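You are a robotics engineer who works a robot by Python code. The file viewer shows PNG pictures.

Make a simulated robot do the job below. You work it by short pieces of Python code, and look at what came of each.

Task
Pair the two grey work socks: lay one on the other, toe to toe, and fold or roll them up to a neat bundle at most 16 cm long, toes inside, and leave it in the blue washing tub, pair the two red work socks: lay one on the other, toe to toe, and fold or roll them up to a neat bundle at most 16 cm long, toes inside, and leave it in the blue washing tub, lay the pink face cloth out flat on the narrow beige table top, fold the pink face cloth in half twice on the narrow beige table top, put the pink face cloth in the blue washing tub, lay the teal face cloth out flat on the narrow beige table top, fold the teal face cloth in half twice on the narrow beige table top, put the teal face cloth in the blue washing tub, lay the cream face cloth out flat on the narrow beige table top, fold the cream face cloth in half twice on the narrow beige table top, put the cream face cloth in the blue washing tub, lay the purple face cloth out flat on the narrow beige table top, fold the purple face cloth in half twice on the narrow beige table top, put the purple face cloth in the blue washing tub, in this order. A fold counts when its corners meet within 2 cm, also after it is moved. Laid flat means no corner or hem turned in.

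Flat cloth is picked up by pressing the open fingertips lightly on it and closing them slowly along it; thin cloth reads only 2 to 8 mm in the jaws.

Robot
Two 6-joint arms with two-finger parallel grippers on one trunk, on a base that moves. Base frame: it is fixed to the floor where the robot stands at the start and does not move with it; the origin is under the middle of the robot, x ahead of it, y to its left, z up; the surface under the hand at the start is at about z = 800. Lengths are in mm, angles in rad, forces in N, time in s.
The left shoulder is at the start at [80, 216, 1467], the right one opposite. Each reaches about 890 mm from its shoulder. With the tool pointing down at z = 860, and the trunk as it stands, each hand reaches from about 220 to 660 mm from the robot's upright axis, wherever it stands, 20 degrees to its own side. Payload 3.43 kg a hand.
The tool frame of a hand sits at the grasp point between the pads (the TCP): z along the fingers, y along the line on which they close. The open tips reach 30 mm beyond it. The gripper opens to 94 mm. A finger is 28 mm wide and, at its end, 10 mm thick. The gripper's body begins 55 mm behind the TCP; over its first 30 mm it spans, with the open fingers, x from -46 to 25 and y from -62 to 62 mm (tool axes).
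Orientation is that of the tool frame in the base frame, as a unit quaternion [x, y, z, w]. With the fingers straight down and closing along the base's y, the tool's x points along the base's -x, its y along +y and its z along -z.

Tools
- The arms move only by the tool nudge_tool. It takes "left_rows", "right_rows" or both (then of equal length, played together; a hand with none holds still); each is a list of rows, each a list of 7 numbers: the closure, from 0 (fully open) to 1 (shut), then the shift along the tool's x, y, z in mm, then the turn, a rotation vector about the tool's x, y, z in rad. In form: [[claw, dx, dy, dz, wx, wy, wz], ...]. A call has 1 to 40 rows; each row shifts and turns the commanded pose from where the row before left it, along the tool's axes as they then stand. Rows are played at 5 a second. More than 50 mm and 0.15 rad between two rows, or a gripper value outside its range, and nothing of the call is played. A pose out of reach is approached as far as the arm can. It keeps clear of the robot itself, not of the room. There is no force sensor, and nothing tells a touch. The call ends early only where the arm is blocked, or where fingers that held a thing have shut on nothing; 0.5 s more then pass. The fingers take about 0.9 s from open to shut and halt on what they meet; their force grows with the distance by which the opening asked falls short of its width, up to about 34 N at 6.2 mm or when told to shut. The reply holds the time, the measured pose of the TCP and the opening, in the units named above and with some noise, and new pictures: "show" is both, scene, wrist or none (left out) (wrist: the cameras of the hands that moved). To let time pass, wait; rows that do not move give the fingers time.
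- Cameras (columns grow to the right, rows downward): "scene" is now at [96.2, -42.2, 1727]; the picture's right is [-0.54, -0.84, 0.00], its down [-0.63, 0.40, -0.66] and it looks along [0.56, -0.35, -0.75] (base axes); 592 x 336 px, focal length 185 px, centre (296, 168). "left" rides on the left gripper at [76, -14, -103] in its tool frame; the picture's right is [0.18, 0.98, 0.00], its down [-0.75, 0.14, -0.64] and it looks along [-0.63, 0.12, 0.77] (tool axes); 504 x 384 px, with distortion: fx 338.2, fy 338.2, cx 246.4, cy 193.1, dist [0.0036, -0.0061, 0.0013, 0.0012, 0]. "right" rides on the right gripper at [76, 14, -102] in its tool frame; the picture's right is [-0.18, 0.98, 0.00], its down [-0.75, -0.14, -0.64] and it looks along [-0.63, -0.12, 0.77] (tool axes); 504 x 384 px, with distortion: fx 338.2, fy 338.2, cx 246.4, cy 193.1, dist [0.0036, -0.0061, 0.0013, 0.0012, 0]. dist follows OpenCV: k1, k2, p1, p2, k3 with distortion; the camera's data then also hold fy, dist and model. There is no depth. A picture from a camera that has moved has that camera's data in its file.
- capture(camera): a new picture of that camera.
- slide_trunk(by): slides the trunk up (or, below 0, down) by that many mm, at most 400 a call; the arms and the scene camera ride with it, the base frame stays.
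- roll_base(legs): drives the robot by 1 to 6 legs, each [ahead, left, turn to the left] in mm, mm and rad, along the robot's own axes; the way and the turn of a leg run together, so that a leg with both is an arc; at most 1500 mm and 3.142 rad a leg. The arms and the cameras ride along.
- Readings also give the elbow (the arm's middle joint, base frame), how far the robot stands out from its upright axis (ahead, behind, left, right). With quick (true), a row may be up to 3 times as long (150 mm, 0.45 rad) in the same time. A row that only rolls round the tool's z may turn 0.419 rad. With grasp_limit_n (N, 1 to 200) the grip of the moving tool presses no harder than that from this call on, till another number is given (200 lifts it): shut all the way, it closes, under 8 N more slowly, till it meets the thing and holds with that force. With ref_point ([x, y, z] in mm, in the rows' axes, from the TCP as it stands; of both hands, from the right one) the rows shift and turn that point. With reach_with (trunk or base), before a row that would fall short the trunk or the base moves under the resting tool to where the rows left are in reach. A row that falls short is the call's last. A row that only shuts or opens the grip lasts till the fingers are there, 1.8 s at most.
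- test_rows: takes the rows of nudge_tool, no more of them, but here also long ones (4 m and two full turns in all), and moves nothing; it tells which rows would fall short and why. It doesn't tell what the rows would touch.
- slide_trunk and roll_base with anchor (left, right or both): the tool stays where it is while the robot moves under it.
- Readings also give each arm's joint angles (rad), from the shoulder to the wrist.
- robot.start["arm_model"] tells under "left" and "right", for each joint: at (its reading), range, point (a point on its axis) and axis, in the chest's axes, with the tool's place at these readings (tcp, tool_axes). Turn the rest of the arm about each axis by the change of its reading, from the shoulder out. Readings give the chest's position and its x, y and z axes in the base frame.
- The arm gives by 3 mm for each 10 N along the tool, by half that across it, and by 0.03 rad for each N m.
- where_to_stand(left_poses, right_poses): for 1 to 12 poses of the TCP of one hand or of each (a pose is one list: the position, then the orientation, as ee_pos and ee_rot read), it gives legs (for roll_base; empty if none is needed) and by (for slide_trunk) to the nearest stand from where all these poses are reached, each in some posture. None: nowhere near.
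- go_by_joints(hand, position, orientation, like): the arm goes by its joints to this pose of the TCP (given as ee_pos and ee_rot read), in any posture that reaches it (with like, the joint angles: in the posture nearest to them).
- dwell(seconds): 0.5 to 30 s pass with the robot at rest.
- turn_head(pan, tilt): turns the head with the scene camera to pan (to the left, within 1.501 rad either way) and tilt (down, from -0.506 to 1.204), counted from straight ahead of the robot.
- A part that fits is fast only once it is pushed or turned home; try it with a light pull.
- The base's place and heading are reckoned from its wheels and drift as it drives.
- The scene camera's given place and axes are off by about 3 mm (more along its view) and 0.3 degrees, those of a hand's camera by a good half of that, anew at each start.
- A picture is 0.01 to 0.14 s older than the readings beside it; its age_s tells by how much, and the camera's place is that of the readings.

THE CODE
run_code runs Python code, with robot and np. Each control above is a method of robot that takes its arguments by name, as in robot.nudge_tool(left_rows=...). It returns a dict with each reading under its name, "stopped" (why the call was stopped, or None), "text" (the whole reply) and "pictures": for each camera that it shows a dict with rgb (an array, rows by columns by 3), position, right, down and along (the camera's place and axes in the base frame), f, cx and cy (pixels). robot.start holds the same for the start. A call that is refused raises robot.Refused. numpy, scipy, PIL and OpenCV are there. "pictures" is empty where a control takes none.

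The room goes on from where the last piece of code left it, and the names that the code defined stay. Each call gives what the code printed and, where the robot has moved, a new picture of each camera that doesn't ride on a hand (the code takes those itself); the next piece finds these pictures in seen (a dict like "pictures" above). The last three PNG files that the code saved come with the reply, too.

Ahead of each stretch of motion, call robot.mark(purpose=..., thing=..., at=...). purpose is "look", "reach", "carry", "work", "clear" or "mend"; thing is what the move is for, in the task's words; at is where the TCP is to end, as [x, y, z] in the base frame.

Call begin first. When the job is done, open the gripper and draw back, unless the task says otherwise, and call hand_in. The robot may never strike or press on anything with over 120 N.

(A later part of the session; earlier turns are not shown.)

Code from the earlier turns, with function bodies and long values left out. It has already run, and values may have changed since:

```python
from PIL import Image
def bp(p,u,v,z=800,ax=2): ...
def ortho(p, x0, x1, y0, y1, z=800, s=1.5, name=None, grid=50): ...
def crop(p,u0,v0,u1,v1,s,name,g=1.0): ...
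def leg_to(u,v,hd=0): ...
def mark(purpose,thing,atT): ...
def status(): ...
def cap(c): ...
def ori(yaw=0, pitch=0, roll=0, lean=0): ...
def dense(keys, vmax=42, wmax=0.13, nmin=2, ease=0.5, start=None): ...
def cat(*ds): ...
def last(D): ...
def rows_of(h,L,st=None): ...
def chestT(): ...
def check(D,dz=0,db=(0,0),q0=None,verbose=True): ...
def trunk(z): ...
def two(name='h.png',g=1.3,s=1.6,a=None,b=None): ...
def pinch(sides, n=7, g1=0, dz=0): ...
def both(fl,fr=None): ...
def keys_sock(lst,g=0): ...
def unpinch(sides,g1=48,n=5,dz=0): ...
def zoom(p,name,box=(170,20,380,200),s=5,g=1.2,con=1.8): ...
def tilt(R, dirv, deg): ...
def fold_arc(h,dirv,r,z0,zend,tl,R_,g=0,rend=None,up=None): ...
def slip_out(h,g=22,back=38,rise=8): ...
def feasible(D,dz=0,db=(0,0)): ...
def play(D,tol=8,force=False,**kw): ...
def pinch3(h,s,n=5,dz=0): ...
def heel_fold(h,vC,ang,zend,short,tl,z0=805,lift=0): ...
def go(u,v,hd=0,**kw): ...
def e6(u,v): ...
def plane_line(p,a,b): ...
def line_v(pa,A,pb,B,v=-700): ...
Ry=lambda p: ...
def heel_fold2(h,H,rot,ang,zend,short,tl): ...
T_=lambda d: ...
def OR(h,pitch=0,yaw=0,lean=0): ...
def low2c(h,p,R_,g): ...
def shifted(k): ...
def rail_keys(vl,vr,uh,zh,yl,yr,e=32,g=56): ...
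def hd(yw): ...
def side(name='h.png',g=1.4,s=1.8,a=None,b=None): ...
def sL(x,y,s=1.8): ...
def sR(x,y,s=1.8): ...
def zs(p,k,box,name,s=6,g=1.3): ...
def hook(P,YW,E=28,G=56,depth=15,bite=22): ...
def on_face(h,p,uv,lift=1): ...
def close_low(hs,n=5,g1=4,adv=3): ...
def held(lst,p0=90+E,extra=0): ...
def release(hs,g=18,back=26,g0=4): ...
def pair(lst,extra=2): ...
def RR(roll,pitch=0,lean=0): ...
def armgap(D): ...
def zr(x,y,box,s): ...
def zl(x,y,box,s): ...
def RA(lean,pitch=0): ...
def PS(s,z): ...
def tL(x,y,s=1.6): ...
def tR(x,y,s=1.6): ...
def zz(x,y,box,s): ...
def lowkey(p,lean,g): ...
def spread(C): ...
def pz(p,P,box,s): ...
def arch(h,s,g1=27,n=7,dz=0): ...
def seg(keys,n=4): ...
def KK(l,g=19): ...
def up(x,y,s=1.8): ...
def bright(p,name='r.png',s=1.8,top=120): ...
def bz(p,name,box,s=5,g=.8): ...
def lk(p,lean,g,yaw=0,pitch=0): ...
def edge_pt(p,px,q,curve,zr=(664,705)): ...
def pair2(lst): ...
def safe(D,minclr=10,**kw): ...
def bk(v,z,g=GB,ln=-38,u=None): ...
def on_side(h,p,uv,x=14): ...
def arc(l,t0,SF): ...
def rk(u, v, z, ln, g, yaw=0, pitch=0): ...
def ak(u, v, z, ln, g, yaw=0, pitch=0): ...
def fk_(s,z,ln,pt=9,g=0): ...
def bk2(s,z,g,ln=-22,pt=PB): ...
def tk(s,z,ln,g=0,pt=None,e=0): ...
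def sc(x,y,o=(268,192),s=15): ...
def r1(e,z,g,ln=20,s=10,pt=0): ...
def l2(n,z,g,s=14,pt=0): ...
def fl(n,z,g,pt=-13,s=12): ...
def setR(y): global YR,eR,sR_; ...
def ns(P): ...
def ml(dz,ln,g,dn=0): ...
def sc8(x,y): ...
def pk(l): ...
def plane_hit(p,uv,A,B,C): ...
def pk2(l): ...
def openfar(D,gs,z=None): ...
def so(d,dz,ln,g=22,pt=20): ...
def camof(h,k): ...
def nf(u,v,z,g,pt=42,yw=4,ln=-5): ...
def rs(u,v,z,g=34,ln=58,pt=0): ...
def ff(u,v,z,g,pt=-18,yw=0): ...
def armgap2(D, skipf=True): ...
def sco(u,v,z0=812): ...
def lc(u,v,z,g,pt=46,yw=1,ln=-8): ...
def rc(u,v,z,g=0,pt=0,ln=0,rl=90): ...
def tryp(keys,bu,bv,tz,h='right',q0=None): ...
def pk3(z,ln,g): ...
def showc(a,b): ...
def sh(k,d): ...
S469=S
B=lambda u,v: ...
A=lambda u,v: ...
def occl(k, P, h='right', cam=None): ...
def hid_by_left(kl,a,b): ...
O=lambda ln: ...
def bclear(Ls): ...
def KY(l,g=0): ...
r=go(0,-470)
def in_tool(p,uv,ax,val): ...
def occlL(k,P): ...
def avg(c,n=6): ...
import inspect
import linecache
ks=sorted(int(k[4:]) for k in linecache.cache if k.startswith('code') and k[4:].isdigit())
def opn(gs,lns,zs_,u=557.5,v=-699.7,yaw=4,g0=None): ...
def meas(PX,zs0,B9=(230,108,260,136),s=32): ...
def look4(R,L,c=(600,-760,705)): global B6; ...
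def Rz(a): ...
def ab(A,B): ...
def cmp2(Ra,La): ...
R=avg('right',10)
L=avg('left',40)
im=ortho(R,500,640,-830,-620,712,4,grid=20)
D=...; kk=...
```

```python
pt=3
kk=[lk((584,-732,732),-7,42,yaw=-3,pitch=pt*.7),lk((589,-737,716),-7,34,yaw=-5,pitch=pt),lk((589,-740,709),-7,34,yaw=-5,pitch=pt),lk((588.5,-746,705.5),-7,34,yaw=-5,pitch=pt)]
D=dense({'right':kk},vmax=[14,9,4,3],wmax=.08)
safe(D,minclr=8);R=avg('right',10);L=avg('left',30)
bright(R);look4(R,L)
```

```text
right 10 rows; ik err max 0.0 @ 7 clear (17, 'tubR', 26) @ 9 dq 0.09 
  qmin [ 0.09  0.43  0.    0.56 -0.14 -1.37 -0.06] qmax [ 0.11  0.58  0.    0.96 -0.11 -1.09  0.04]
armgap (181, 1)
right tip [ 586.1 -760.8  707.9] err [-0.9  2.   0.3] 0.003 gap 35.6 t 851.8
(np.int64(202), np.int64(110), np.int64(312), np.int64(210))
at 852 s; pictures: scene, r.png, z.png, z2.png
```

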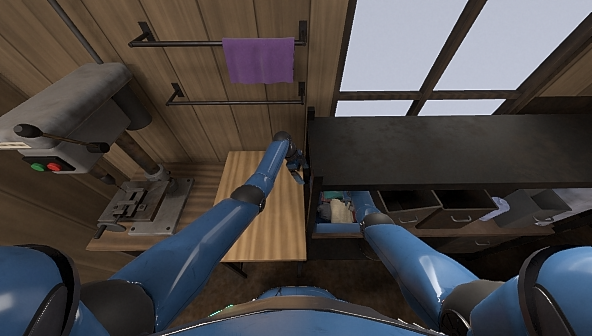

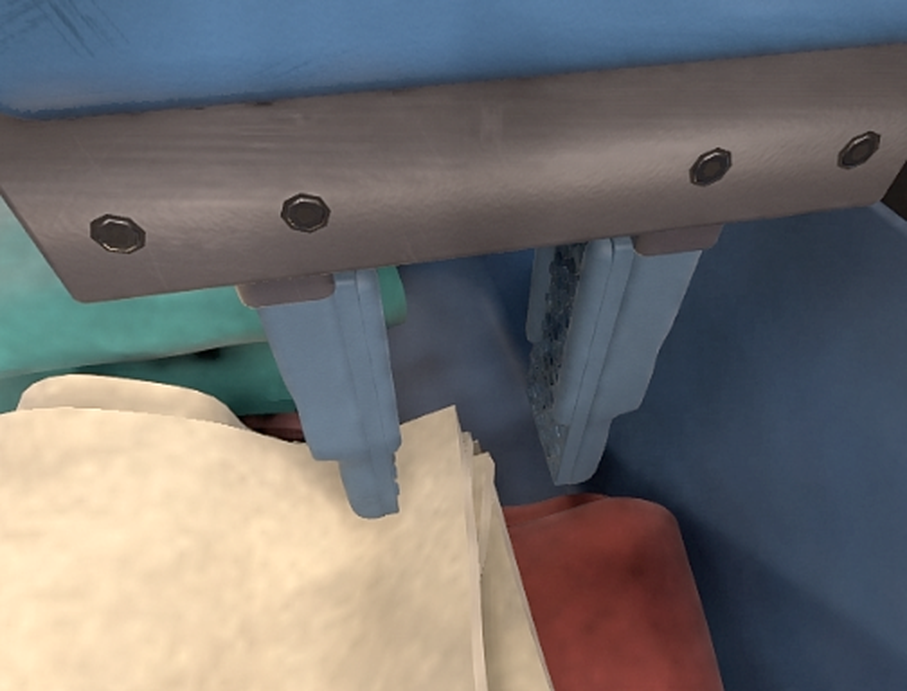

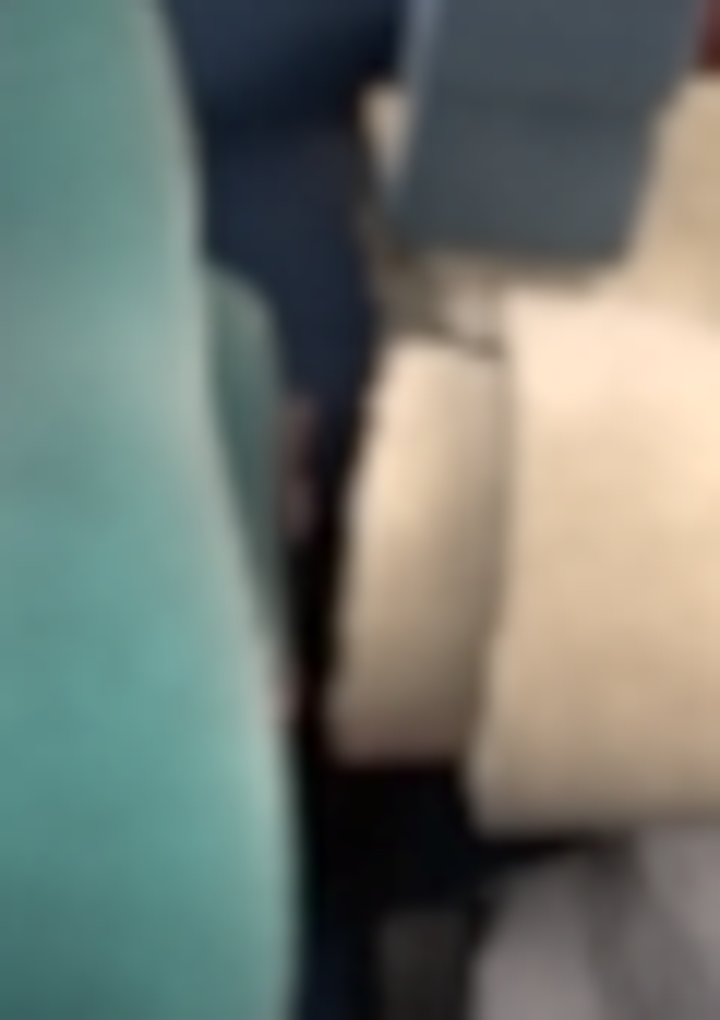

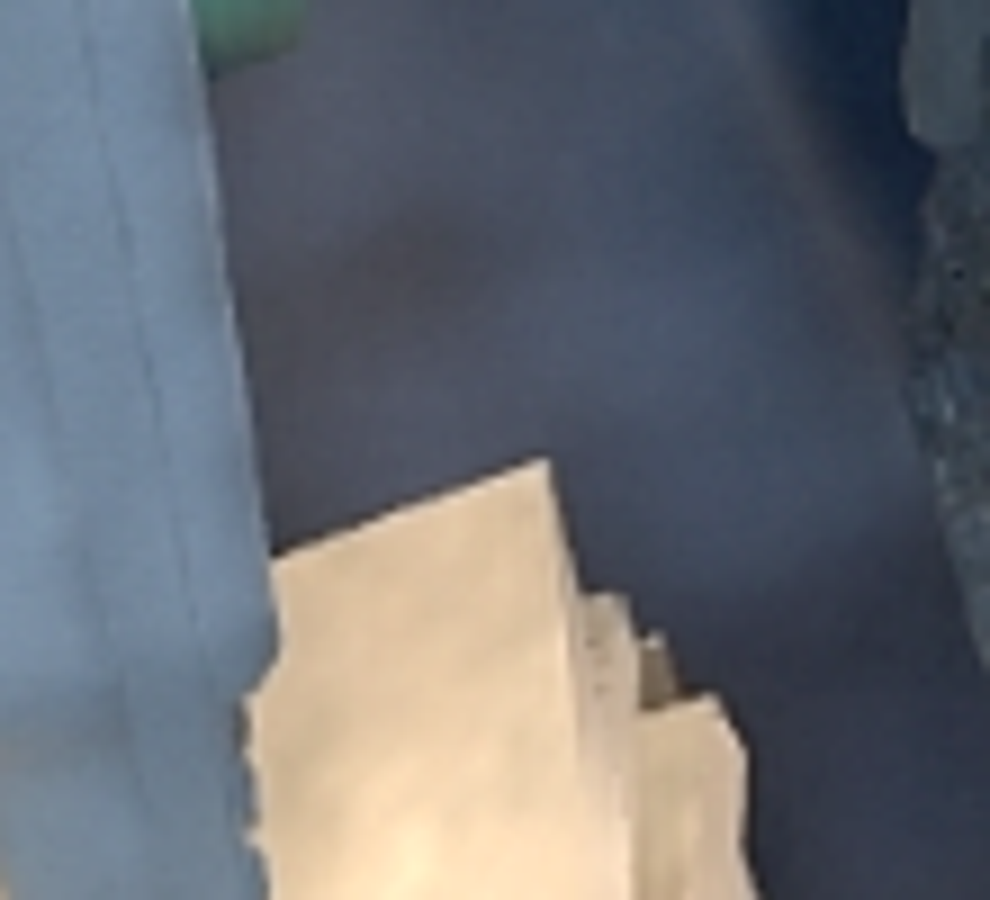

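```python
kk=[lk((589,-749,708.5),-8,34,yaw=-5,pitch=3),lk((590,-757,708),-9,34,yaw=-5,pitch=3),lk((590,-762,705),-10,34,yaw=-5,pitch=3.5)]
D=dense({'right':kk},vmax=[3,4,3],wmax=.08)
D2=dense({'right':[lk((589,-762,713),-10,34,yaw=-5,pitch=3.5),lk((576,-735,736),-8,52,yaw=-2,pitch=2)]},vmax=[5,14],wmax=.08,start={'right':kk[-1]})
safe(cat(D,{'right':[kk[-1]]},D2) if False else cat(cat(D,{'right':[kk[-1]]}),D2),minclr=6);R=avg('right',10);L=avg('left',40)
bright(R);look4(R,L)
```

```text
right 13 rows; ik err max 0.0 @ 3 clear (17, 'tubR', 26) @ 6 dq 0.12 
  qmin [ 0.1   0.45  0.    0.53 -0.2  -1.3  -0.03] qmax [ 0.12  0.59  0.    0.89 -0.14 -1.07  0.06]
armgap (188, 12)
right tip [ 573.8 -758.8  740.2] err [-1.4  1.9  0.6] 0.003 gap 52.6 t 855.1
(np.int64(208), np.int64(94), np.int64(318), np.int64(194))
at 855 s; pictures: scene, r.png, z.png, z2.png
```

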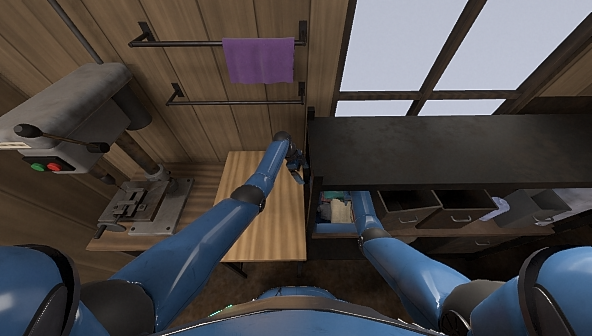

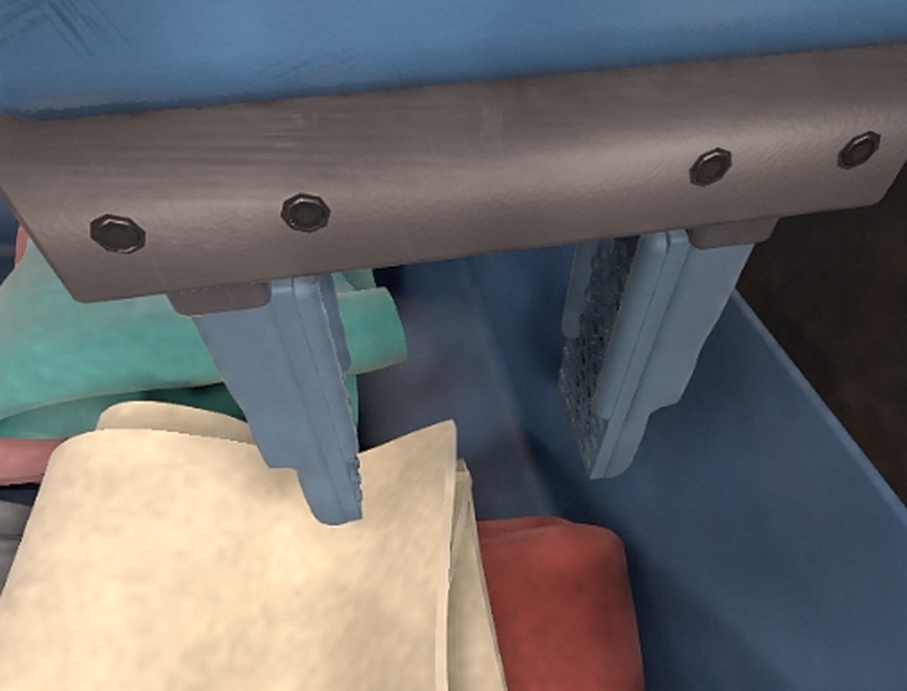

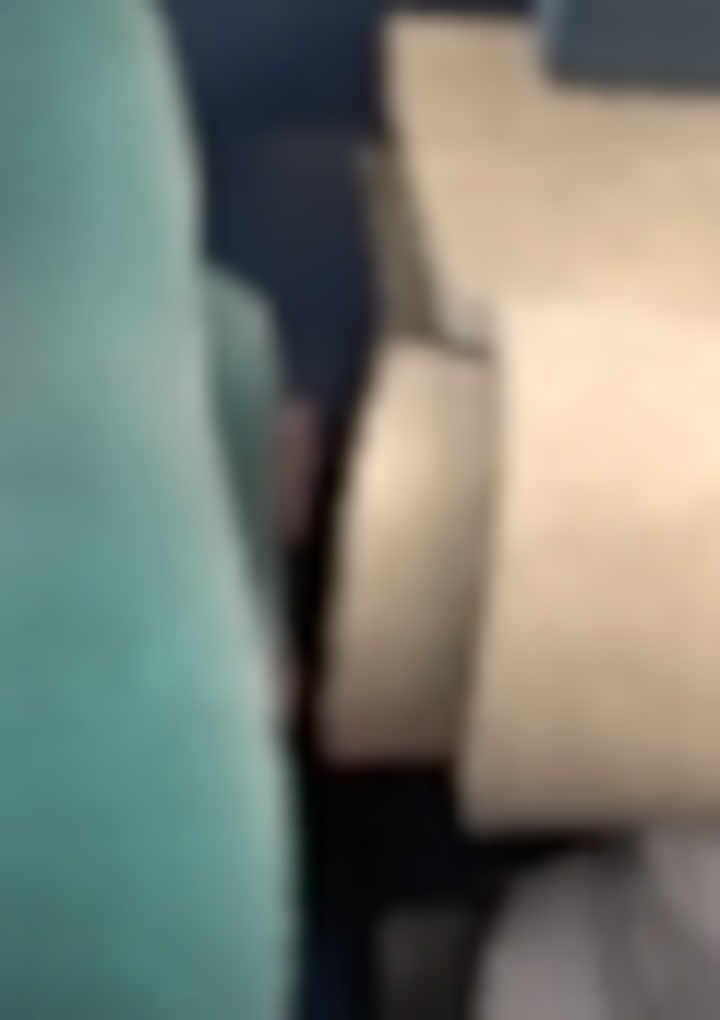

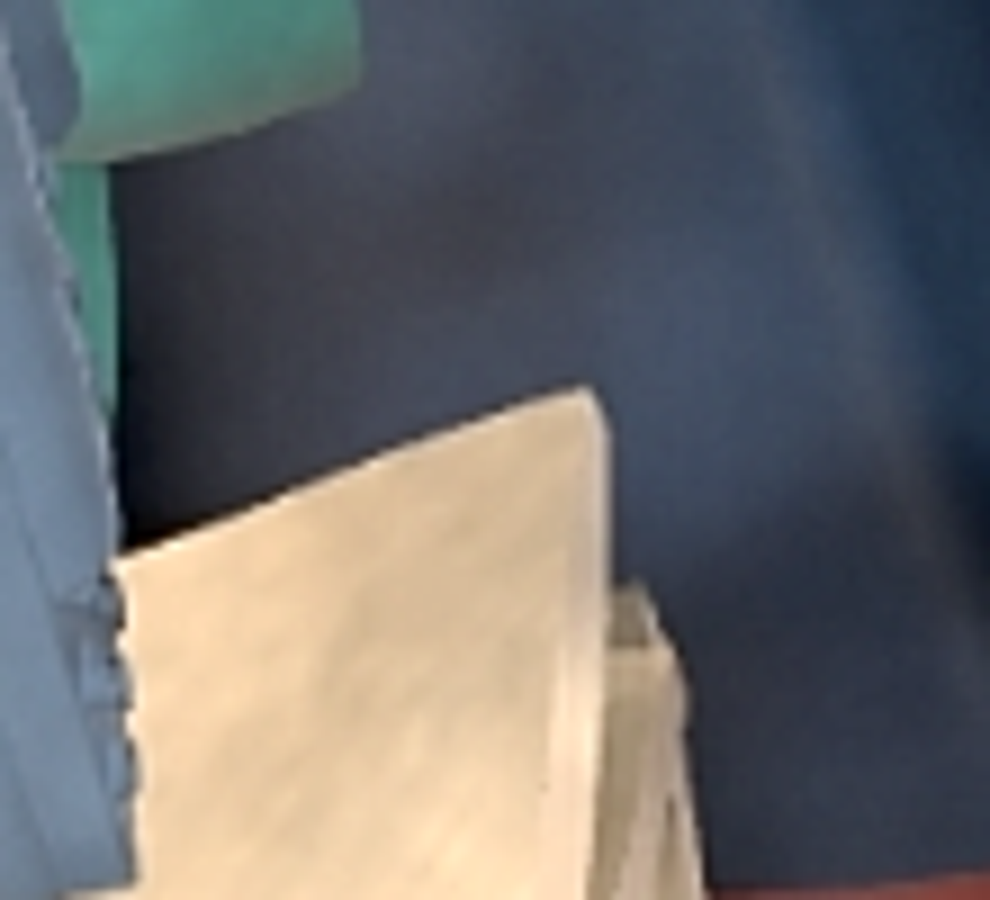

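```python
meas({'L4':(590,385),'L2':(668,642),'L1':(642,583)},(692,696,700,704,708,712,716,720,724),B9=(228,114,260,142))
Rc6=R;Lc6=L
bright(L,'l.png');bz(L,'z2.png',(150,55,280,150),7,g=.8)
```

```text
L4 [[616.5, -771.7, 692.0], [613.7, -770.6, 696.0], [610.9, -769.5, 700.0], [608.1, -768.4, 704.0], [605.3, -767.3, 708.0], [602.4, -766.2, 712.0], [599.6, -765.1, 716.0], [596.8, -764.0, 720.0], [594.0, -762.9, 724.0]]
L2 [[595.1, -772.5, 692.0], [592.8, -771.4, 696.0], [590.5, -770.2, 700.0], [588.2, -769.1, 704.0], [585.8, -768.0, 708.0], [583.5, -766.9, 712.0], [581.2, -765.8, 716.0], [578.9, -764.7, 720.0], [576.6, -763.6, 724.0]]
L1 [[599.9, -771.7, 692.0], [597.4, -770.7, 696.0], [595.0, -769.6, 700.0], [592.6, -768.5, 704.0], [590.2, -767.4, 708.0], [587.7, -766.3, 712.0], [585.3, -765.2, 716.0], [582.9, -764.1, 720.0], [580.5, -763.0, 724.0]]
at 855 s; pictures: z.png, l.png, z2.png
```

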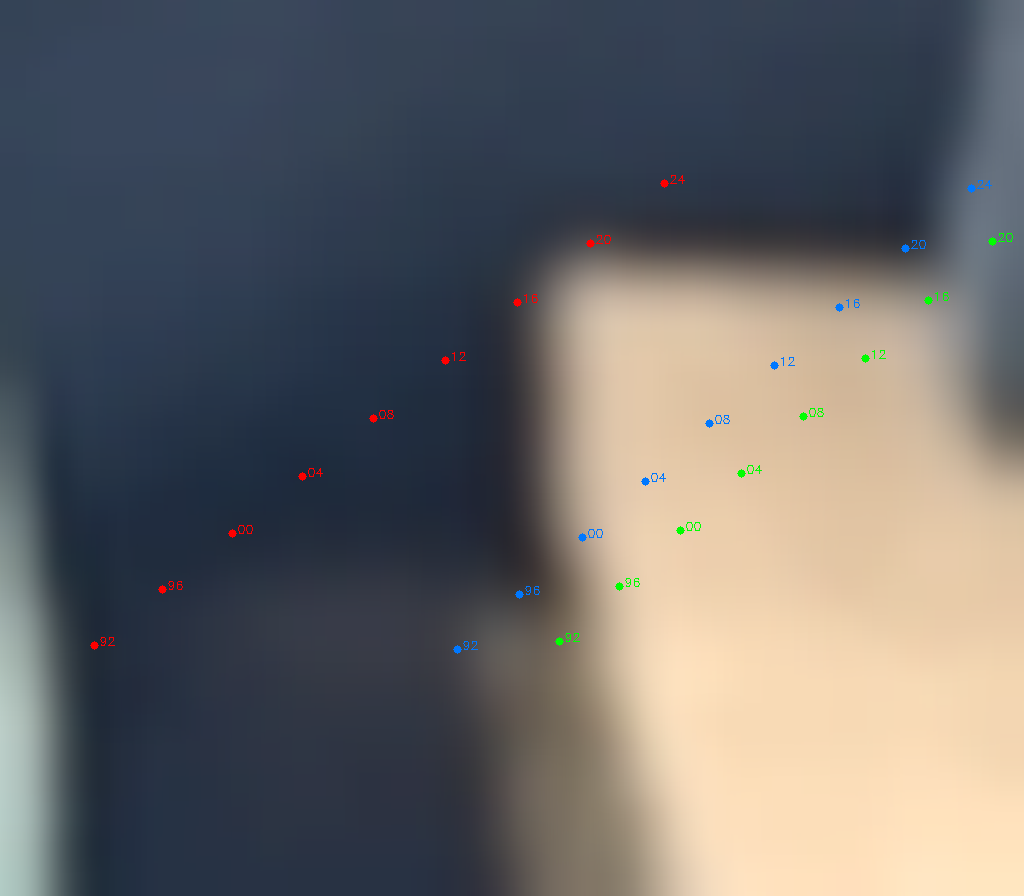

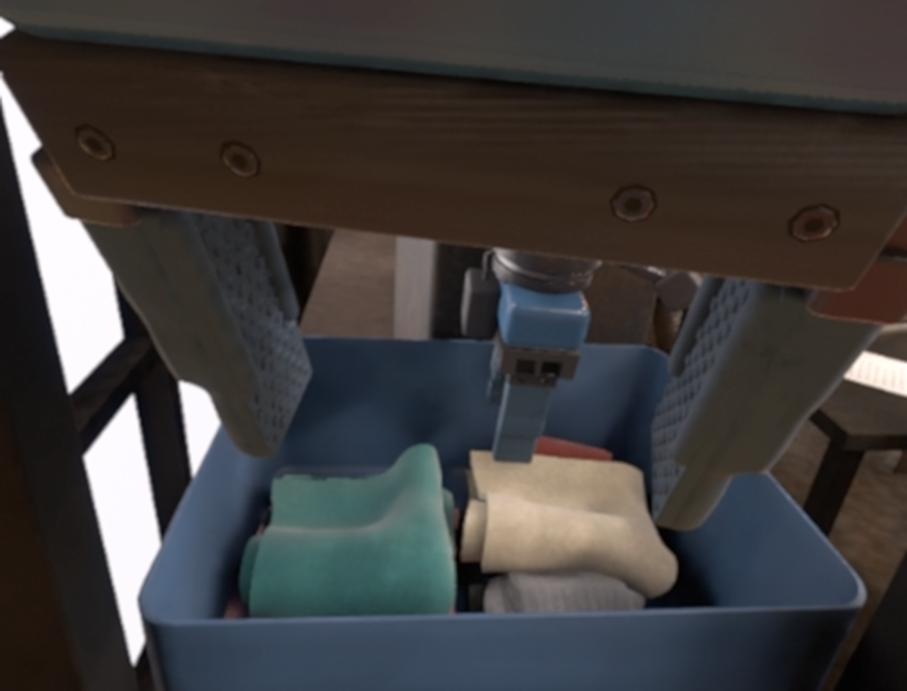

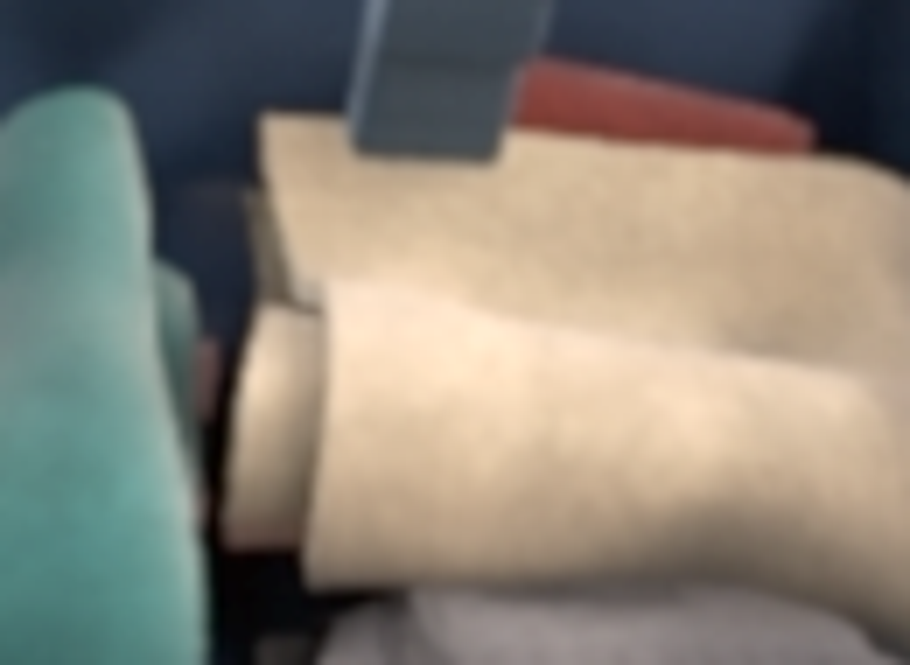

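```python
L=avg('left',60)
bt=(325,95,375,140);bz(L,'z.png',bt,18,g=.8)
bz(L,'z2.png',(235,30,385,145),6,g=.7)
for k in ks:
    t_=''.join(linecache.getlines('code%d'%k))
    if 'teal' in t_ and 'mark(' in t_: last_teal=k
print(last_teal)
```

```text
354
at 855 s; pictures: z.png, z2.png
```

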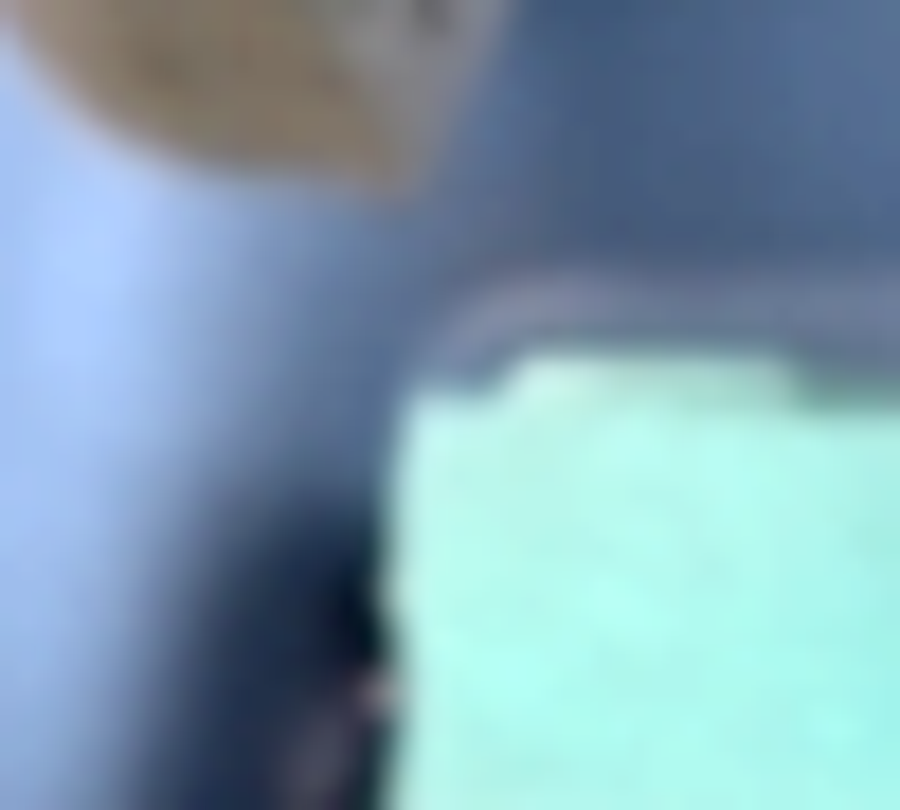

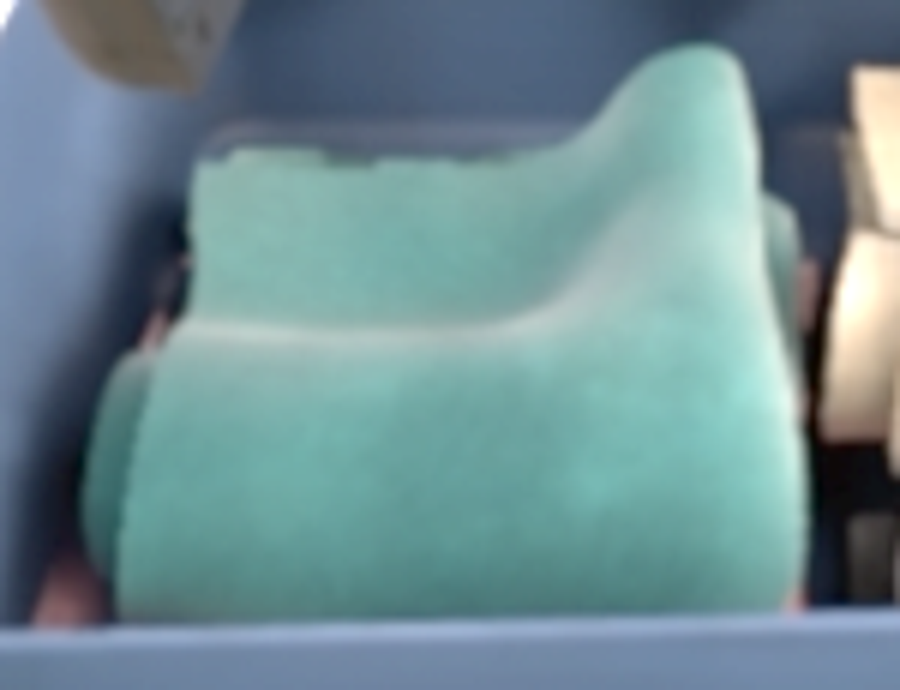

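```python
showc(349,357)
for nm,q in(('top',(410,395)),('2nd a',(510,365)),('2nd b',(790,360))):
    print(nm,[bp(L,*zz(*q,bt,18),z).round().astype(int).tolist() for z in(680,690,700,710)])
```

```text
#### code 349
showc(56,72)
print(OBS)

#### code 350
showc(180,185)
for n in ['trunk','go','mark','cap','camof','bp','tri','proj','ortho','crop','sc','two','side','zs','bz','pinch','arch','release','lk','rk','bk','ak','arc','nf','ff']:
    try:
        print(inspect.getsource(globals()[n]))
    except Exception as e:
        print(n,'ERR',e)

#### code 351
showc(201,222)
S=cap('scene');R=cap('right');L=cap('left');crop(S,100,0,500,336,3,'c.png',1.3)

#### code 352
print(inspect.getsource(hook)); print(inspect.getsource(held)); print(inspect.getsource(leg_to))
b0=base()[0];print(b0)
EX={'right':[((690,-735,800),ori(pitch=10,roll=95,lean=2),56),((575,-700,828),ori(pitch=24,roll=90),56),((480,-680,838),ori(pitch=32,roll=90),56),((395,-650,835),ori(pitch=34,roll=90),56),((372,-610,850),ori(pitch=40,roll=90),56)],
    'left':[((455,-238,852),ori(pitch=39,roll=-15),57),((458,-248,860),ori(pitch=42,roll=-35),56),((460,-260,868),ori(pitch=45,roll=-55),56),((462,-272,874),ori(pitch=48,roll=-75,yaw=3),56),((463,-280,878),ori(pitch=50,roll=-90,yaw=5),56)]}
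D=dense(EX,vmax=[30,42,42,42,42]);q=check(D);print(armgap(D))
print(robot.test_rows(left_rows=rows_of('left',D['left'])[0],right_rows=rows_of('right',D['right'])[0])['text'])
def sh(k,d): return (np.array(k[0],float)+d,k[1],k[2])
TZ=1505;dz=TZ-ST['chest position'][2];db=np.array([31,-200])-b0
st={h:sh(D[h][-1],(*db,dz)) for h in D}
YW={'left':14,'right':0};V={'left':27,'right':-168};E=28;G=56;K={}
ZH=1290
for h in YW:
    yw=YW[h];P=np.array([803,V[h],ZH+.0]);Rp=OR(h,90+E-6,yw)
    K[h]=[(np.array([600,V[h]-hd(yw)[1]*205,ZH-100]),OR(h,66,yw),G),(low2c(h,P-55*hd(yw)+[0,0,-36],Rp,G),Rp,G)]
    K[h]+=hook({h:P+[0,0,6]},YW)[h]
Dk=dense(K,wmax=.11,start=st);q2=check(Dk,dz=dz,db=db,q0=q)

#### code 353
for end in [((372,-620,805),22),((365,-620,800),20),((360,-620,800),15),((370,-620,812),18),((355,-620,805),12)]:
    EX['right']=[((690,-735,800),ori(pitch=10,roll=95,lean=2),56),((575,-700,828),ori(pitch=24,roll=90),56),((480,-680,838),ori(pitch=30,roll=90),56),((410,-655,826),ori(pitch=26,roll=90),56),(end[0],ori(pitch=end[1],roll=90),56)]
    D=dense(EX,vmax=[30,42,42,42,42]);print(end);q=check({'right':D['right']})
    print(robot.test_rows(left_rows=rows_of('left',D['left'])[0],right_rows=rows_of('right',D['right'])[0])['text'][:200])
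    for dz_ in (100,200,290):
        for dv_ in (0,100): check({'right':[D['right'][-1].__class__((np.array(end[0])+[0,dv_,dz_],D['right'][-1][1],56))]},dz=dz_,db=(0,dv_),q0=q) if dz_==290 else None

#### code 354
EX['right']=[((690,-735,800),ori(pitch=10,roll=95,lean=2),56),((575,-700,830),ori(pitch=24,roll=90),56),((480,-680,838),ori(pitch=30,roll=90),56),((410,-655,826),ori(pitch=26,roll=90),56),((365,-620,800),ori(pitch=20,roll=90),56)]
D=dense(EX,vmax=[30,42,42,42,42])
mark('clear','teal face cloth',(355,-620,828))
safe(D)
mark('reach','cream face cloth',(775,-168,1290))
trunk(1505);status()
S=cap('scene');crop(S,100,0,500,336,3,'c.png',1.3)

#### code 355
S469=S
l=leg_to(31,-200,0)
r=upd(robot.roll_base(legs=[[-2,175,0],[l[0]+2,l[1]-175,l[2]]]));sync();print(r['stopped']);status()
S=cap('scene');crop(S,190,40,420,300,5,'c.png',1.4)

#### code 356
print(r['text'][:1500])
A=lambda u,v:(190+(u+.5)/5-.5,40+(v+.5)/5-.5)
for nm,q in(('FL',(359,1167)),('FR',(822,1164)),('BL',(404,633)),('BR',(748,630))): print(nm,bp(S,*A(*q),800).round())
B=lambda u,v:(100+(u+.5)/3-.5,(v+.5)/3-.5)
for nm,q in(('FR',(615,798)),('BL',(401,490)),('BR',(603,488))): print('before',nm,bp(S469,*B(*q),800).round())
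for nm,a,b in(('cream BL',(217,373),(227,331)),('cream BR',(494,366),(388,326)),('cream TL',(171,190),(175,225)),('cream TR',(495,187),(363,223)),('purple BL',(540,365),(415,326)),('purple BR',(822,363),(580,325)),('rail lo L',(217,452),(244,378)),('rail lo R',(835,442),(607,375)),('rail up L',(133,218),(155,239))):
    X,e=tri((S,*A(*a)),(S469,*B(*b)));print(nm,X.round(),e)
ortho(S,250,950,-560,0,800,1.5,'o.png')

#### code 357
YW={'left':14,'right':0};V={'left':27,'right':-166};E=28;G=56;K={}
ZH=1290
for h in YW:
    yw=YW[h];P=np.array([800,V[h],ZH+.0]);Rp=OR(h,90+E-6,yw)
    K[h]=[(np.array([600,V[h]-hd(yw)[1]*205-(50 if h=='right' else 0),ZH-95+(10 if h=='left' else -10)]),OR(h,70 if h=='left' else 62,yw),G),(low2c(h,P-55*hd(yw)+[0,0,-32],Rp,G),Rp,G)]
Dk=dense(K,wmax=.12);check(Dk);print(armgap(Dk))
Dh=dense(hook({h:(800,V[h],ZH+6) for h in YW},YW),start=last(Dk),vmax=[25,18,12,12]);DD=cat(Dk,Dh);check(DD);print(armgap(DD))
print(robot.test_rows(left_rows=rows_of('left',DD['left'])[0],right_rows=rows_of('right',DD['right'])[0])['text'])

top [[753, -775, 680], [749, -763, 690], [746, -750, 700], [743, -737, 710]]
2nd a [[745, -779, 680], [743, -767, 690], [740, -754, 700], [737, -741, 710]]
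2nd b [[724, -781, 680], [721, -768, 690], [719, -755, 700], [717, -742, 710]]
at 855 s; pictures: none, as the robot has not moved
```

```python
EX={'right':[((556,-745,785),ori(pitch=9,roll=8,lean=-5),56),((500,-705,835),ori(pitch=24,roll=40),56),((420,-665,862),ori(pitch=32,roll=75),56),((372,-635,872),ori(pitch=34,roll=90),56)],
    'left':[((625,-470,915),ori(yaw=-96,pitch=25),84),((575,-410,930),ori(yaw=-45,pitch=30,roll=-45),70),((520,-370,945),ori(yaw=-15,pitch=42,roll=-75),60),((490,-350,955),ori(yaw=0,pitch=50,roll=-90),56)]}
D=dense(EX,vmax=[25,42,42,42],wmax=.14);q=check(D);print(armgap(D))
print(robot.test_rows(left_rows=rows_of('left',D['left'])[0],right_rows=rows_of('right',D['right'])[0])['text'])
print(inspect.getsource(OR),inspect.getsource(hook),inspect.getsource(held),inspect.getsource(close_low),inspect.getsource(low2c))
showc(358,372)
```

```text
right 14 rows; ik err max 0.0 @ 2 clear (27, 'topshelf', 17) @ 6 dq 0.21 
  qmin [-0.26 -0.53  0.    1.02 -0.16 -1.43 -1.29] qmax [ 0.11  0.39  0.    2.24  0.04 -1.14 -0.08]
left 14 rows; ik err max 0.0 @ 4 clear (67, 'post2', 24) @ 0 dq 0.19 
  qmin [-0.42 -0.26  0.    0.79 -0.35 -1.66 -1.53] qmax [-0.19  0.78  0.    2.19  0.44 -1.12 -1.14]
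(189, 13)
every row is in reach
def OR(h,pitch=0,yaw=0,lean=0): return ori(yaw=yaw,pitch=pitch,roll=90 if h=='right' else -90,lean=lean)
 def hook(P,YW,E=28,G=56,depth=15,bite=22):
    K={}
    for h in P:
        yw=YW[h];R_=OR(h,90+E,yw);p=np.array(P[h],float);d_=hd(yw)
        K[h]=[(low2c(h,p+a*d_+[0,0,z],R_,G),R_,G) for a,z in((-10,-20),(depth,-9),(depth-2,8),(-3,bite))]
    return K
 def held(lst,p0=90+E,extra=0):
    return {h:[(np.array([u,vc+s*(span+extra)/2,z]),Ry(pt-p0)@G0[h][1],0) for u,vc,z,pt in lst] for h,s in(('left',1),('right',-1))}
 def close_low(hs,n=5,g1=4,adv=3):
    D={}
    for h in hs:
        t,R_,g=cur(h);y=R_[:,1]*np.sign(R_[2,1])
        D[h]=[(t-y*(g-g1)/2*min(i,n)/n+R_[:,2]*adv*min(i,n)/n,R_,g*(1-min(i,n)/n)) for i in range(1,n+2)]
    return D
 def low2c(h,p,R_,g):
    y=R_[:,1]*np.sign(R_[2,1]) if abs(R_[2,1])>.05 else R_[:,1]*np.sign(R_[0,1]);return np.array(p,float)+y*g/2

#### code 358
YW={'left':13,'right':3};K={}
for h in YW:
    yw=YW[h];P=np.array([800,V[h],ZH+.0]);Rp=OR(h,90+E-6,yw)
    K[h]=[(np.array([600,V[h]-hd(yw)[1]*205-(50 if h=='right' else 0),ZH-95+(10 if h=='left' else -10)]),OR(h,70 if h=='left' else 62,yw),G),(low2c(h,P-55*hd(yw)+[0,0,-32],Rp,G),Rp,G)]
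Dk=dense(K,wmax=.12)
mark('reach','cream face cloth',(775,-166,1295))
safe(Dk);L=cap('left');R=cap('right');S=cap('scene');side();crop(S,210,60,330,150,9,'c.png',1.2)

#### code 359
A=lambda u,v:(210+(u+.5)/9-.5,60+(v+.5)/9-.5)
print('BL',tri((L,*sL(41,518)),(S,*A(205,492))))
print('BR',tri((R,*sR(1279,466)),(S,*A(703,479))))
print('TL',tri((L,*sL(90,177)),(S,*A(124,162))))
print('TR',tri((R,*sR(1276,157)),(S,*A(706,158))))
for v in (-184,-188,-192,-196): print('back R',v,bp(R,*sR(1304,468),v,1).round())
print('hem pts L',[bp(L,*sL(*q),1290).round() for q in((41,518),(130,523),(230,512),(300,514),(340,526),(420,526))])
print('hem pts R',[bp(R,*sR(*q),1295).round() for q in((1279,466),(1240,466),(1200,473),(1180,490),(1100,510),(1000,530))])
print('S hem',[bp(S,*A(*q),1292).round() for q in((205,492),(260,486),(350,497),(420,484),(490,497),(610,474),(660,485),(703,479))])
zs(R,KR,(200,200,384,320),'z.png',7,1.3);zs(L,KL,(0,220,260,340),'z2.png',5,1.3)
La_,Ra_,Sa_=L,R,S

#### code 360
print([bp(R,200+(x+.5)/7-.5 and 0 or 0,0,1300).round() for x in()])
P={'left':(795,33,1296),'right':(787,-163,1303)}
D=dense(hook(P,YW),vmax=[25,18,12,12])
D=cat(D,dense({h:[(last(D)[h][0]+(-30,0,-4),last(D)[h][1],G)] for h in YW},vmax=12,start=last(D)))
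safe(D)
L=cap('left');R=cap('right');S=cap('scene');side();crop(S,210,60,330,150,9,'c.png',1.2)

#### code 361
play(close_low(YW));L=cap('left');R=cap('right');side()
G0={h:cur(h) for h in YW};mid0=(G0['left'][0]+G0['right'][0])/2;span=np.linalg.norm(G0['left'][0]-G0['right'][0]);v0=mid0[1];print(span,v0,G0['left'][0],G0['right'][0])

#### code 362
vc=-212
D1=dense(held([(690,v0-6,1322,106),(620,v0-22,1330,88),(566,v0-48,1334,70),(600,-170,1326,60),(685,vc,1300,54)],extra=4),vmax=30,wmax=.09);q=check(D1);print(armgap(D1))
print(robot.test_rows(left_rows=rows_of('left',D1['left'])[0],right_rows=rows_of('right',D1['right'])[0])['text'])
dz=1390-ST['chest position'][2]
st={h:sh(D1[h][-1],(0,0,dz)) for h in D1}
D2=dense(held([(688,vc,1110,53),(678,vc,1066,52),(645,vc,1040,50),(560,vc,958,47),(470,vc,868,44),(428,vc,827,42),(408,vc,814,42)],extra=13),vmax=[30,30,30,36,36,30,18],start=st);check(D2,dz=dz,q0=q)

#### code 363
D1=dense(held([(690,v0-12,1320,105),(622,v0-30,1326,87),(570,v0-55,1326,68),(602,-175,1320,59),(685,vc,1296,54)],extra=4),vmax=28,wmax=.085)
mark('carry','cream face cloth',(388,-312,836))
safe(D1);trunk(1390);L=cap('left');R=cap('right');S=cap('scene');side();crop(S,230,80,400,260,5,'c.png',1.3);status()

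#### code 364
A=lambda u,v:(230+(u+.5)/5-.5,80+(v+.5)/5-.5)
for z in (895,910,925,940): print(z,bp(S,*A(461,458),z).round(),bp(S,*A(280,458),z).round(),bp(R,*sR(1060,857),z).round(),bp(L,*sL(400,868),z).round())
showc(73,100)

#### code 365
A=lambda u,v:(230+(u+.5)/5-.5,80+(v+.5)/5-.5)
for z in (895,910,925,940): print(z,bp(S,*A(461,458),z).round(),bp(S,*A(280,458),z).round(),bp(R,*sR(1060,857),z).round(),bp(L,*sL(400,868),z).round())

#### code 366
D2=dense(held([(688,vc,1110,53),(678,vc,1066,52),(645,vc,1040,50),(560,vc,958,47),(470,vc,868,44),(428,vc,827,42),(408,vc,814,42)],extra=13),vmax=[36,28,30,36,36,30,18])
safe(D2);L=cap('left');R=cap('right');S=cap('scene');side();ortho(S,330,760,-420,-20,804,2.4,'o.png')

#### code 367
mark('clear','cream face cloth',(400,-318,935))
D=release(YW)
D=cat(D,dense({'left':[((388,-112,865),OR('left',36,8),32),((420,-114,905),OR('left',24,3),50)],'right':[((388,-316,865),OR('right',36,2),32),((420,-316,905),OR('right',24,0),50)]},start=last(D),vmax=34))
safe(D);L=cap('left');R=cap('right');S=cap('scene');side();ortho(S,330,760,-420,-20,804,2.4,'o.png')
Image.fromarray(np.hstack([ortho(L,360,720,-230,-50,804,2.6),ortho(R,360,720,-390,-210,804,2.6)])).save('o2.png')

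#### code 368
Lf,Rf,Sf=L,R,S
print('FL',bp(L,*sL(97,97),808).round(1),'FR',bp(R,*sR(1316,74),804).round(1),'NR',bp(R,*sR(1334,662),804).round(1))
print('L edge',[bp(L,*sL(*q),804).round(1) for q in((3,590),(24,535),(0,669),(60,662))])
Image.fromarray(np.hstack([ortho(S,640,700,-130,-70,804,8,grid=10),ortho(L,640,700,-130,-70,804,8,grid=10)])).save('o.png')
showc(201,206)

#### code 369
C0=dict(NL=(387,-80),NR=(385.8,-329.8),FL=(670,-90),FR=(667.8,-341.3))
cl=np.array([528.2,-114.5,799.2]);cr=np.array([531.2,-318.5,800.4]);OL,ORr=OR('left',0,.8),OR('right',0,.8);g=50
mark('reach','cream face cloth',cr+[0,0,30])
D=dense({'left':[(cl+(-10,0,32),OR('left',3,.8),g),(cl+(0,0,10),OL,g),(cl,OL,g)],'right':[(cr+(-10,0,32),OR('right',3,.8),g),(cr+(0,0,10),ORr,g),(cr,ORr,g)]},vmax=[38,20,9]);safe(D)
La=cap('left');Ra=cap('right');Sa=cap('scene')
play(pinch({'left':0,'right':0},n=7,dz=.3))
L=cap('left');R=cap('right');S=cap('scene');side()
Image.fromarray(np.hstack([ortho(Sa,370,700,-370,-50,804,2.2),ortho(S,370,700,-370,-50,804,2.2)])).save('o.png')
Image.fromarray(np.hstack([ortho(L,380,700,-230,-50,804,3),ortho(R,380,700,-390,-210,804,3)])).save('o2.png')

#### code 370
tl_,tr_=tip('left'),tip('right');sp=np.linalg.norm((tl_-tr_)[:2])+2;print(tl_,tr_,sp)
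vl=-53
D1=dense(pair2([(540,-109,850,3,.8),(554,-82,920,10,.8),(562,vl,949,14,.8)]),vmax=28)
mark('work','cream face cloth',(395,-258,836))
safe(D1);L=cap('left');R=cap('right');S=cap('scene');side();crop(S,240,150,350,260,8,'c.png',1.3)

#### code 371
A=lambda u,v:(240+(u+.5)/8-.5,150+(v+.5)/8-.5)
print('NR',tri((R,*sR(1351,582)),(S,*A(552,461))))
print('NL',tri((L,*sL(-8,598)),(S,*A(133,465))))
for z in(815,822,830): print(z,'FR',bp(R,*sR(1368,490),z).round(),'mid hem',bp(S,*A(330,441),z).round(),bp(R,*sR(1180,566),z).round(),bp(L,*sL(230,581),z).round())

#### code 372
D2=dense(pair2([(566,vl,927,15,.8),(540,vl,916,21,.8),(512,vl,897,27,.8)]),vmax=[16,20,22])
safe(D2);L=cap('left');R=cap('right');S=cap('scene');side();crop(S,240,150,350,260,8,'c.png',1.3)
at 855 s; pictures: scene
```

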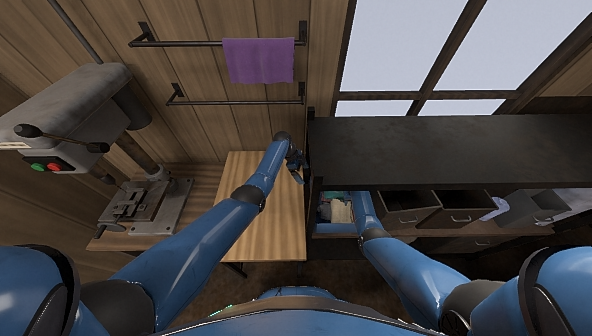

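```python
mark('clear','cream face cloth',(355,-635,897))
safe(D)
mark('reach','purple face cloth',(775,-438,1290))
trunk(1505);status()
S=cap('scene');S470=S;crop(S,100,0,500,336,3,'c.png',1.3)
print(leg_to(26,-212,0))
```

```text
right 14 rows; ik err max 0.0 @ 2 clear (27, 'topshelf', 17) @ 6 dq 0.21 
  qmin [-0.26 -0.53  0.    1.02 -0.16 -1.43 -1.29] qmax [ 0.11  0.39  0.    2.24  0.04 -1.14 -0.08]
left 14 rows; ik err max 0.0 @ 4 clear (67, 'post2', 24) @ 0 dq 0.19 
  qmin [-0.42 -0.26  0.    0.79 -0.35 -1.66 -1.53] qmax [-0.19  0.78  0.    2.19  0.44 -1.12 -1.14]
armgap (189, 13)
right tip [ 371.3 -633.7  872.4] err [-0.8  1.3  0.3] 0.006 gap 55.4 t 858.3
left tip [ 490.  -348.9  955.2] err [-0.1  1.1  0.2] 0.003 gap 56.9 t 858.3
t 860.2 base [  -5. -464.] -0.001 chest z 1505.1
left [ 467.2 -348.8 1089.1] z [ 0.77 -0.   -0.64] y [0.64 0.01 0.77] gap 56.9 q [-0.412, -0.262, 0.0, 2.187, -0.346, -1.121, -1.138] elb [  26. -224. 1146.]
right [ 354.4 -633.  1012.1] z [ 0.56 -0.   -0.83] y [-0.83  0.   -0.56] gap 55.4 q [-0.278, -0.534, 0.0, 2.244, -0.171, -1.14, -1.262] elb [ -68. -720. 1174.]
[30.432059008235083, 252.2040916355475, 0.0010000000000000009]
at 860 s; pictures: scene, c.png
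```

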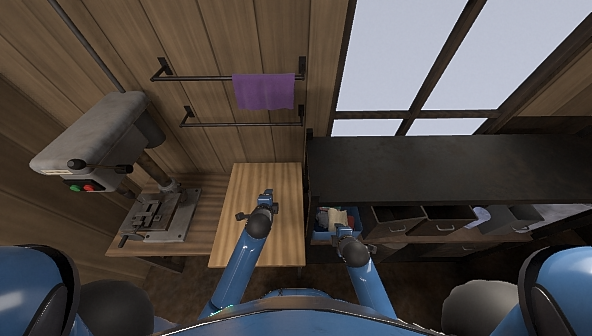

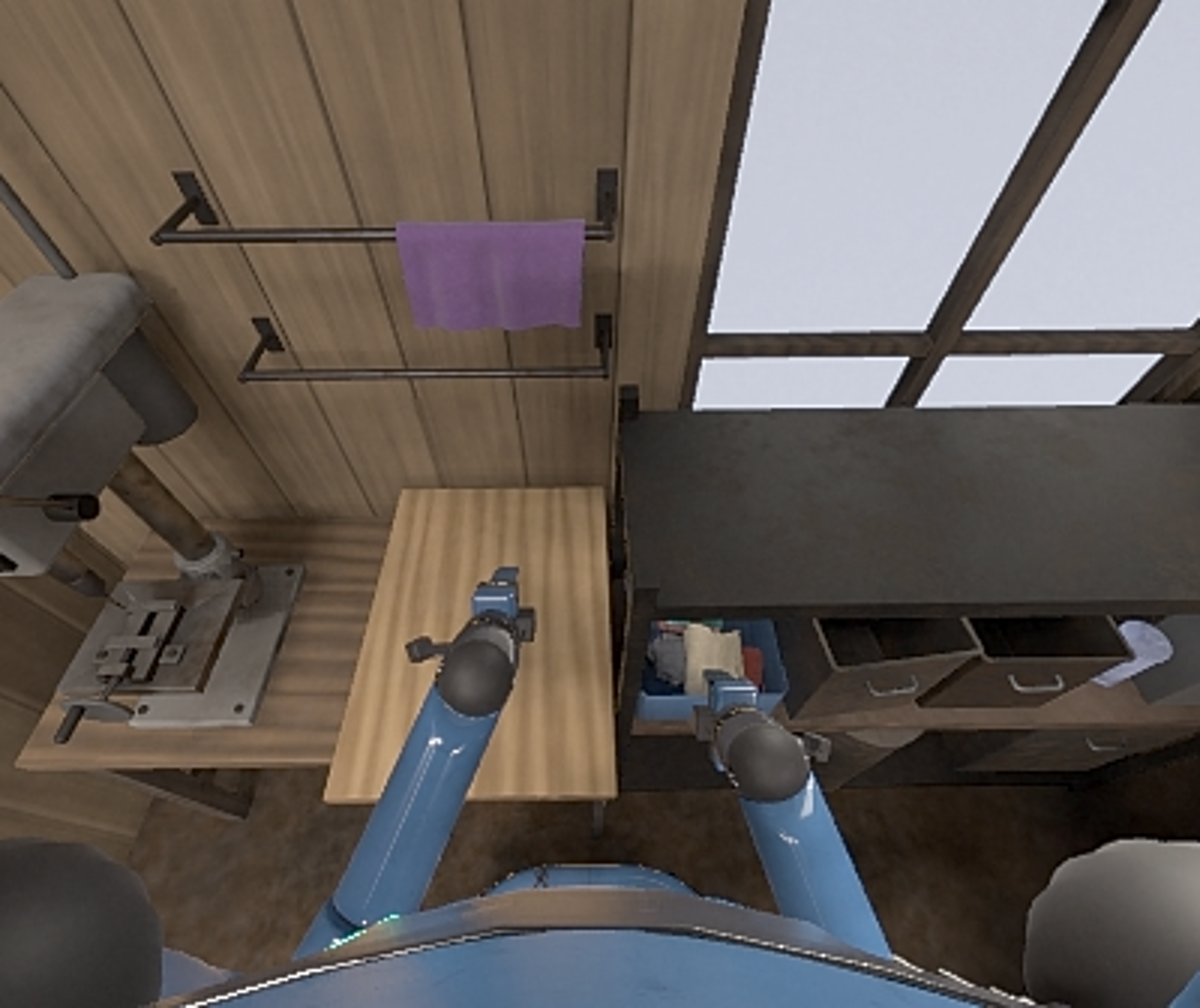

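```python
S=avg('scene',6);S470=S
B=lambda u,v:(100+(u+.5)/3-.5,(v+.5)/3-.5)
for nm,a,b in(('FR',(615,798),(617,797)),('BL',(401,490),(402,489)),('BR',(603,488),(603,487))): print(nm,bp(S469,*B(*a),800).round(),bp(S,*B(*b),800).round())
print(S469['position'].round(),S['position'].round())
o1=ortho(S469,230,400,-560,0,800,2);o2=ortho(S,230,400,-560,0,800,2);Image.fromarray(np.vstack([o1,o2])).save('o.png')
print(r['text'][:600])
```

```text
FR [ 284. -507.  800.] [ 283. -507.  800.]
BL [908. -44. 800.] [910. -42. 800.]
BR [ 914. -499.  800.] [ 915. -496.  800.]
[ 107. -467. 1760.] [ 104. -463. 1761.]
time_s: 787.7
left_ee_pos: [322.5, -377.1, 940.0]
left_ee_rot: [0.426, 0.862, -0.12, 0.247]
left_finger_gap: 70.2
left_joint angles: [0.087, -0.304, 0.0, 2.246, 0.382, -1.529, -0.719]
left_elbow: [-50.0, -249.0, 1033.0]
right_ee_pos: [156.1, -712.6, 926.6]
right_ee_rot: [0.099, 0.967, -0.059, 0.226]
right_finger_gap: 16.2
right_joint angles: [-0.225, -0.606, 0.0, 2.414, -0.166, -1.365, 0.206]
right_elbow: [-248.0, -680.0, 1071.0]
trunk travel left (down, up): [-721.0, 119.0]
robot x, y, heading: [-106.2, -452.0, -0.222]
stands out: [450.0, 370.0, 320.0, 320.0]
chest position: [-103.4, -453.1,
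at 860 s; pictures: o.png
```

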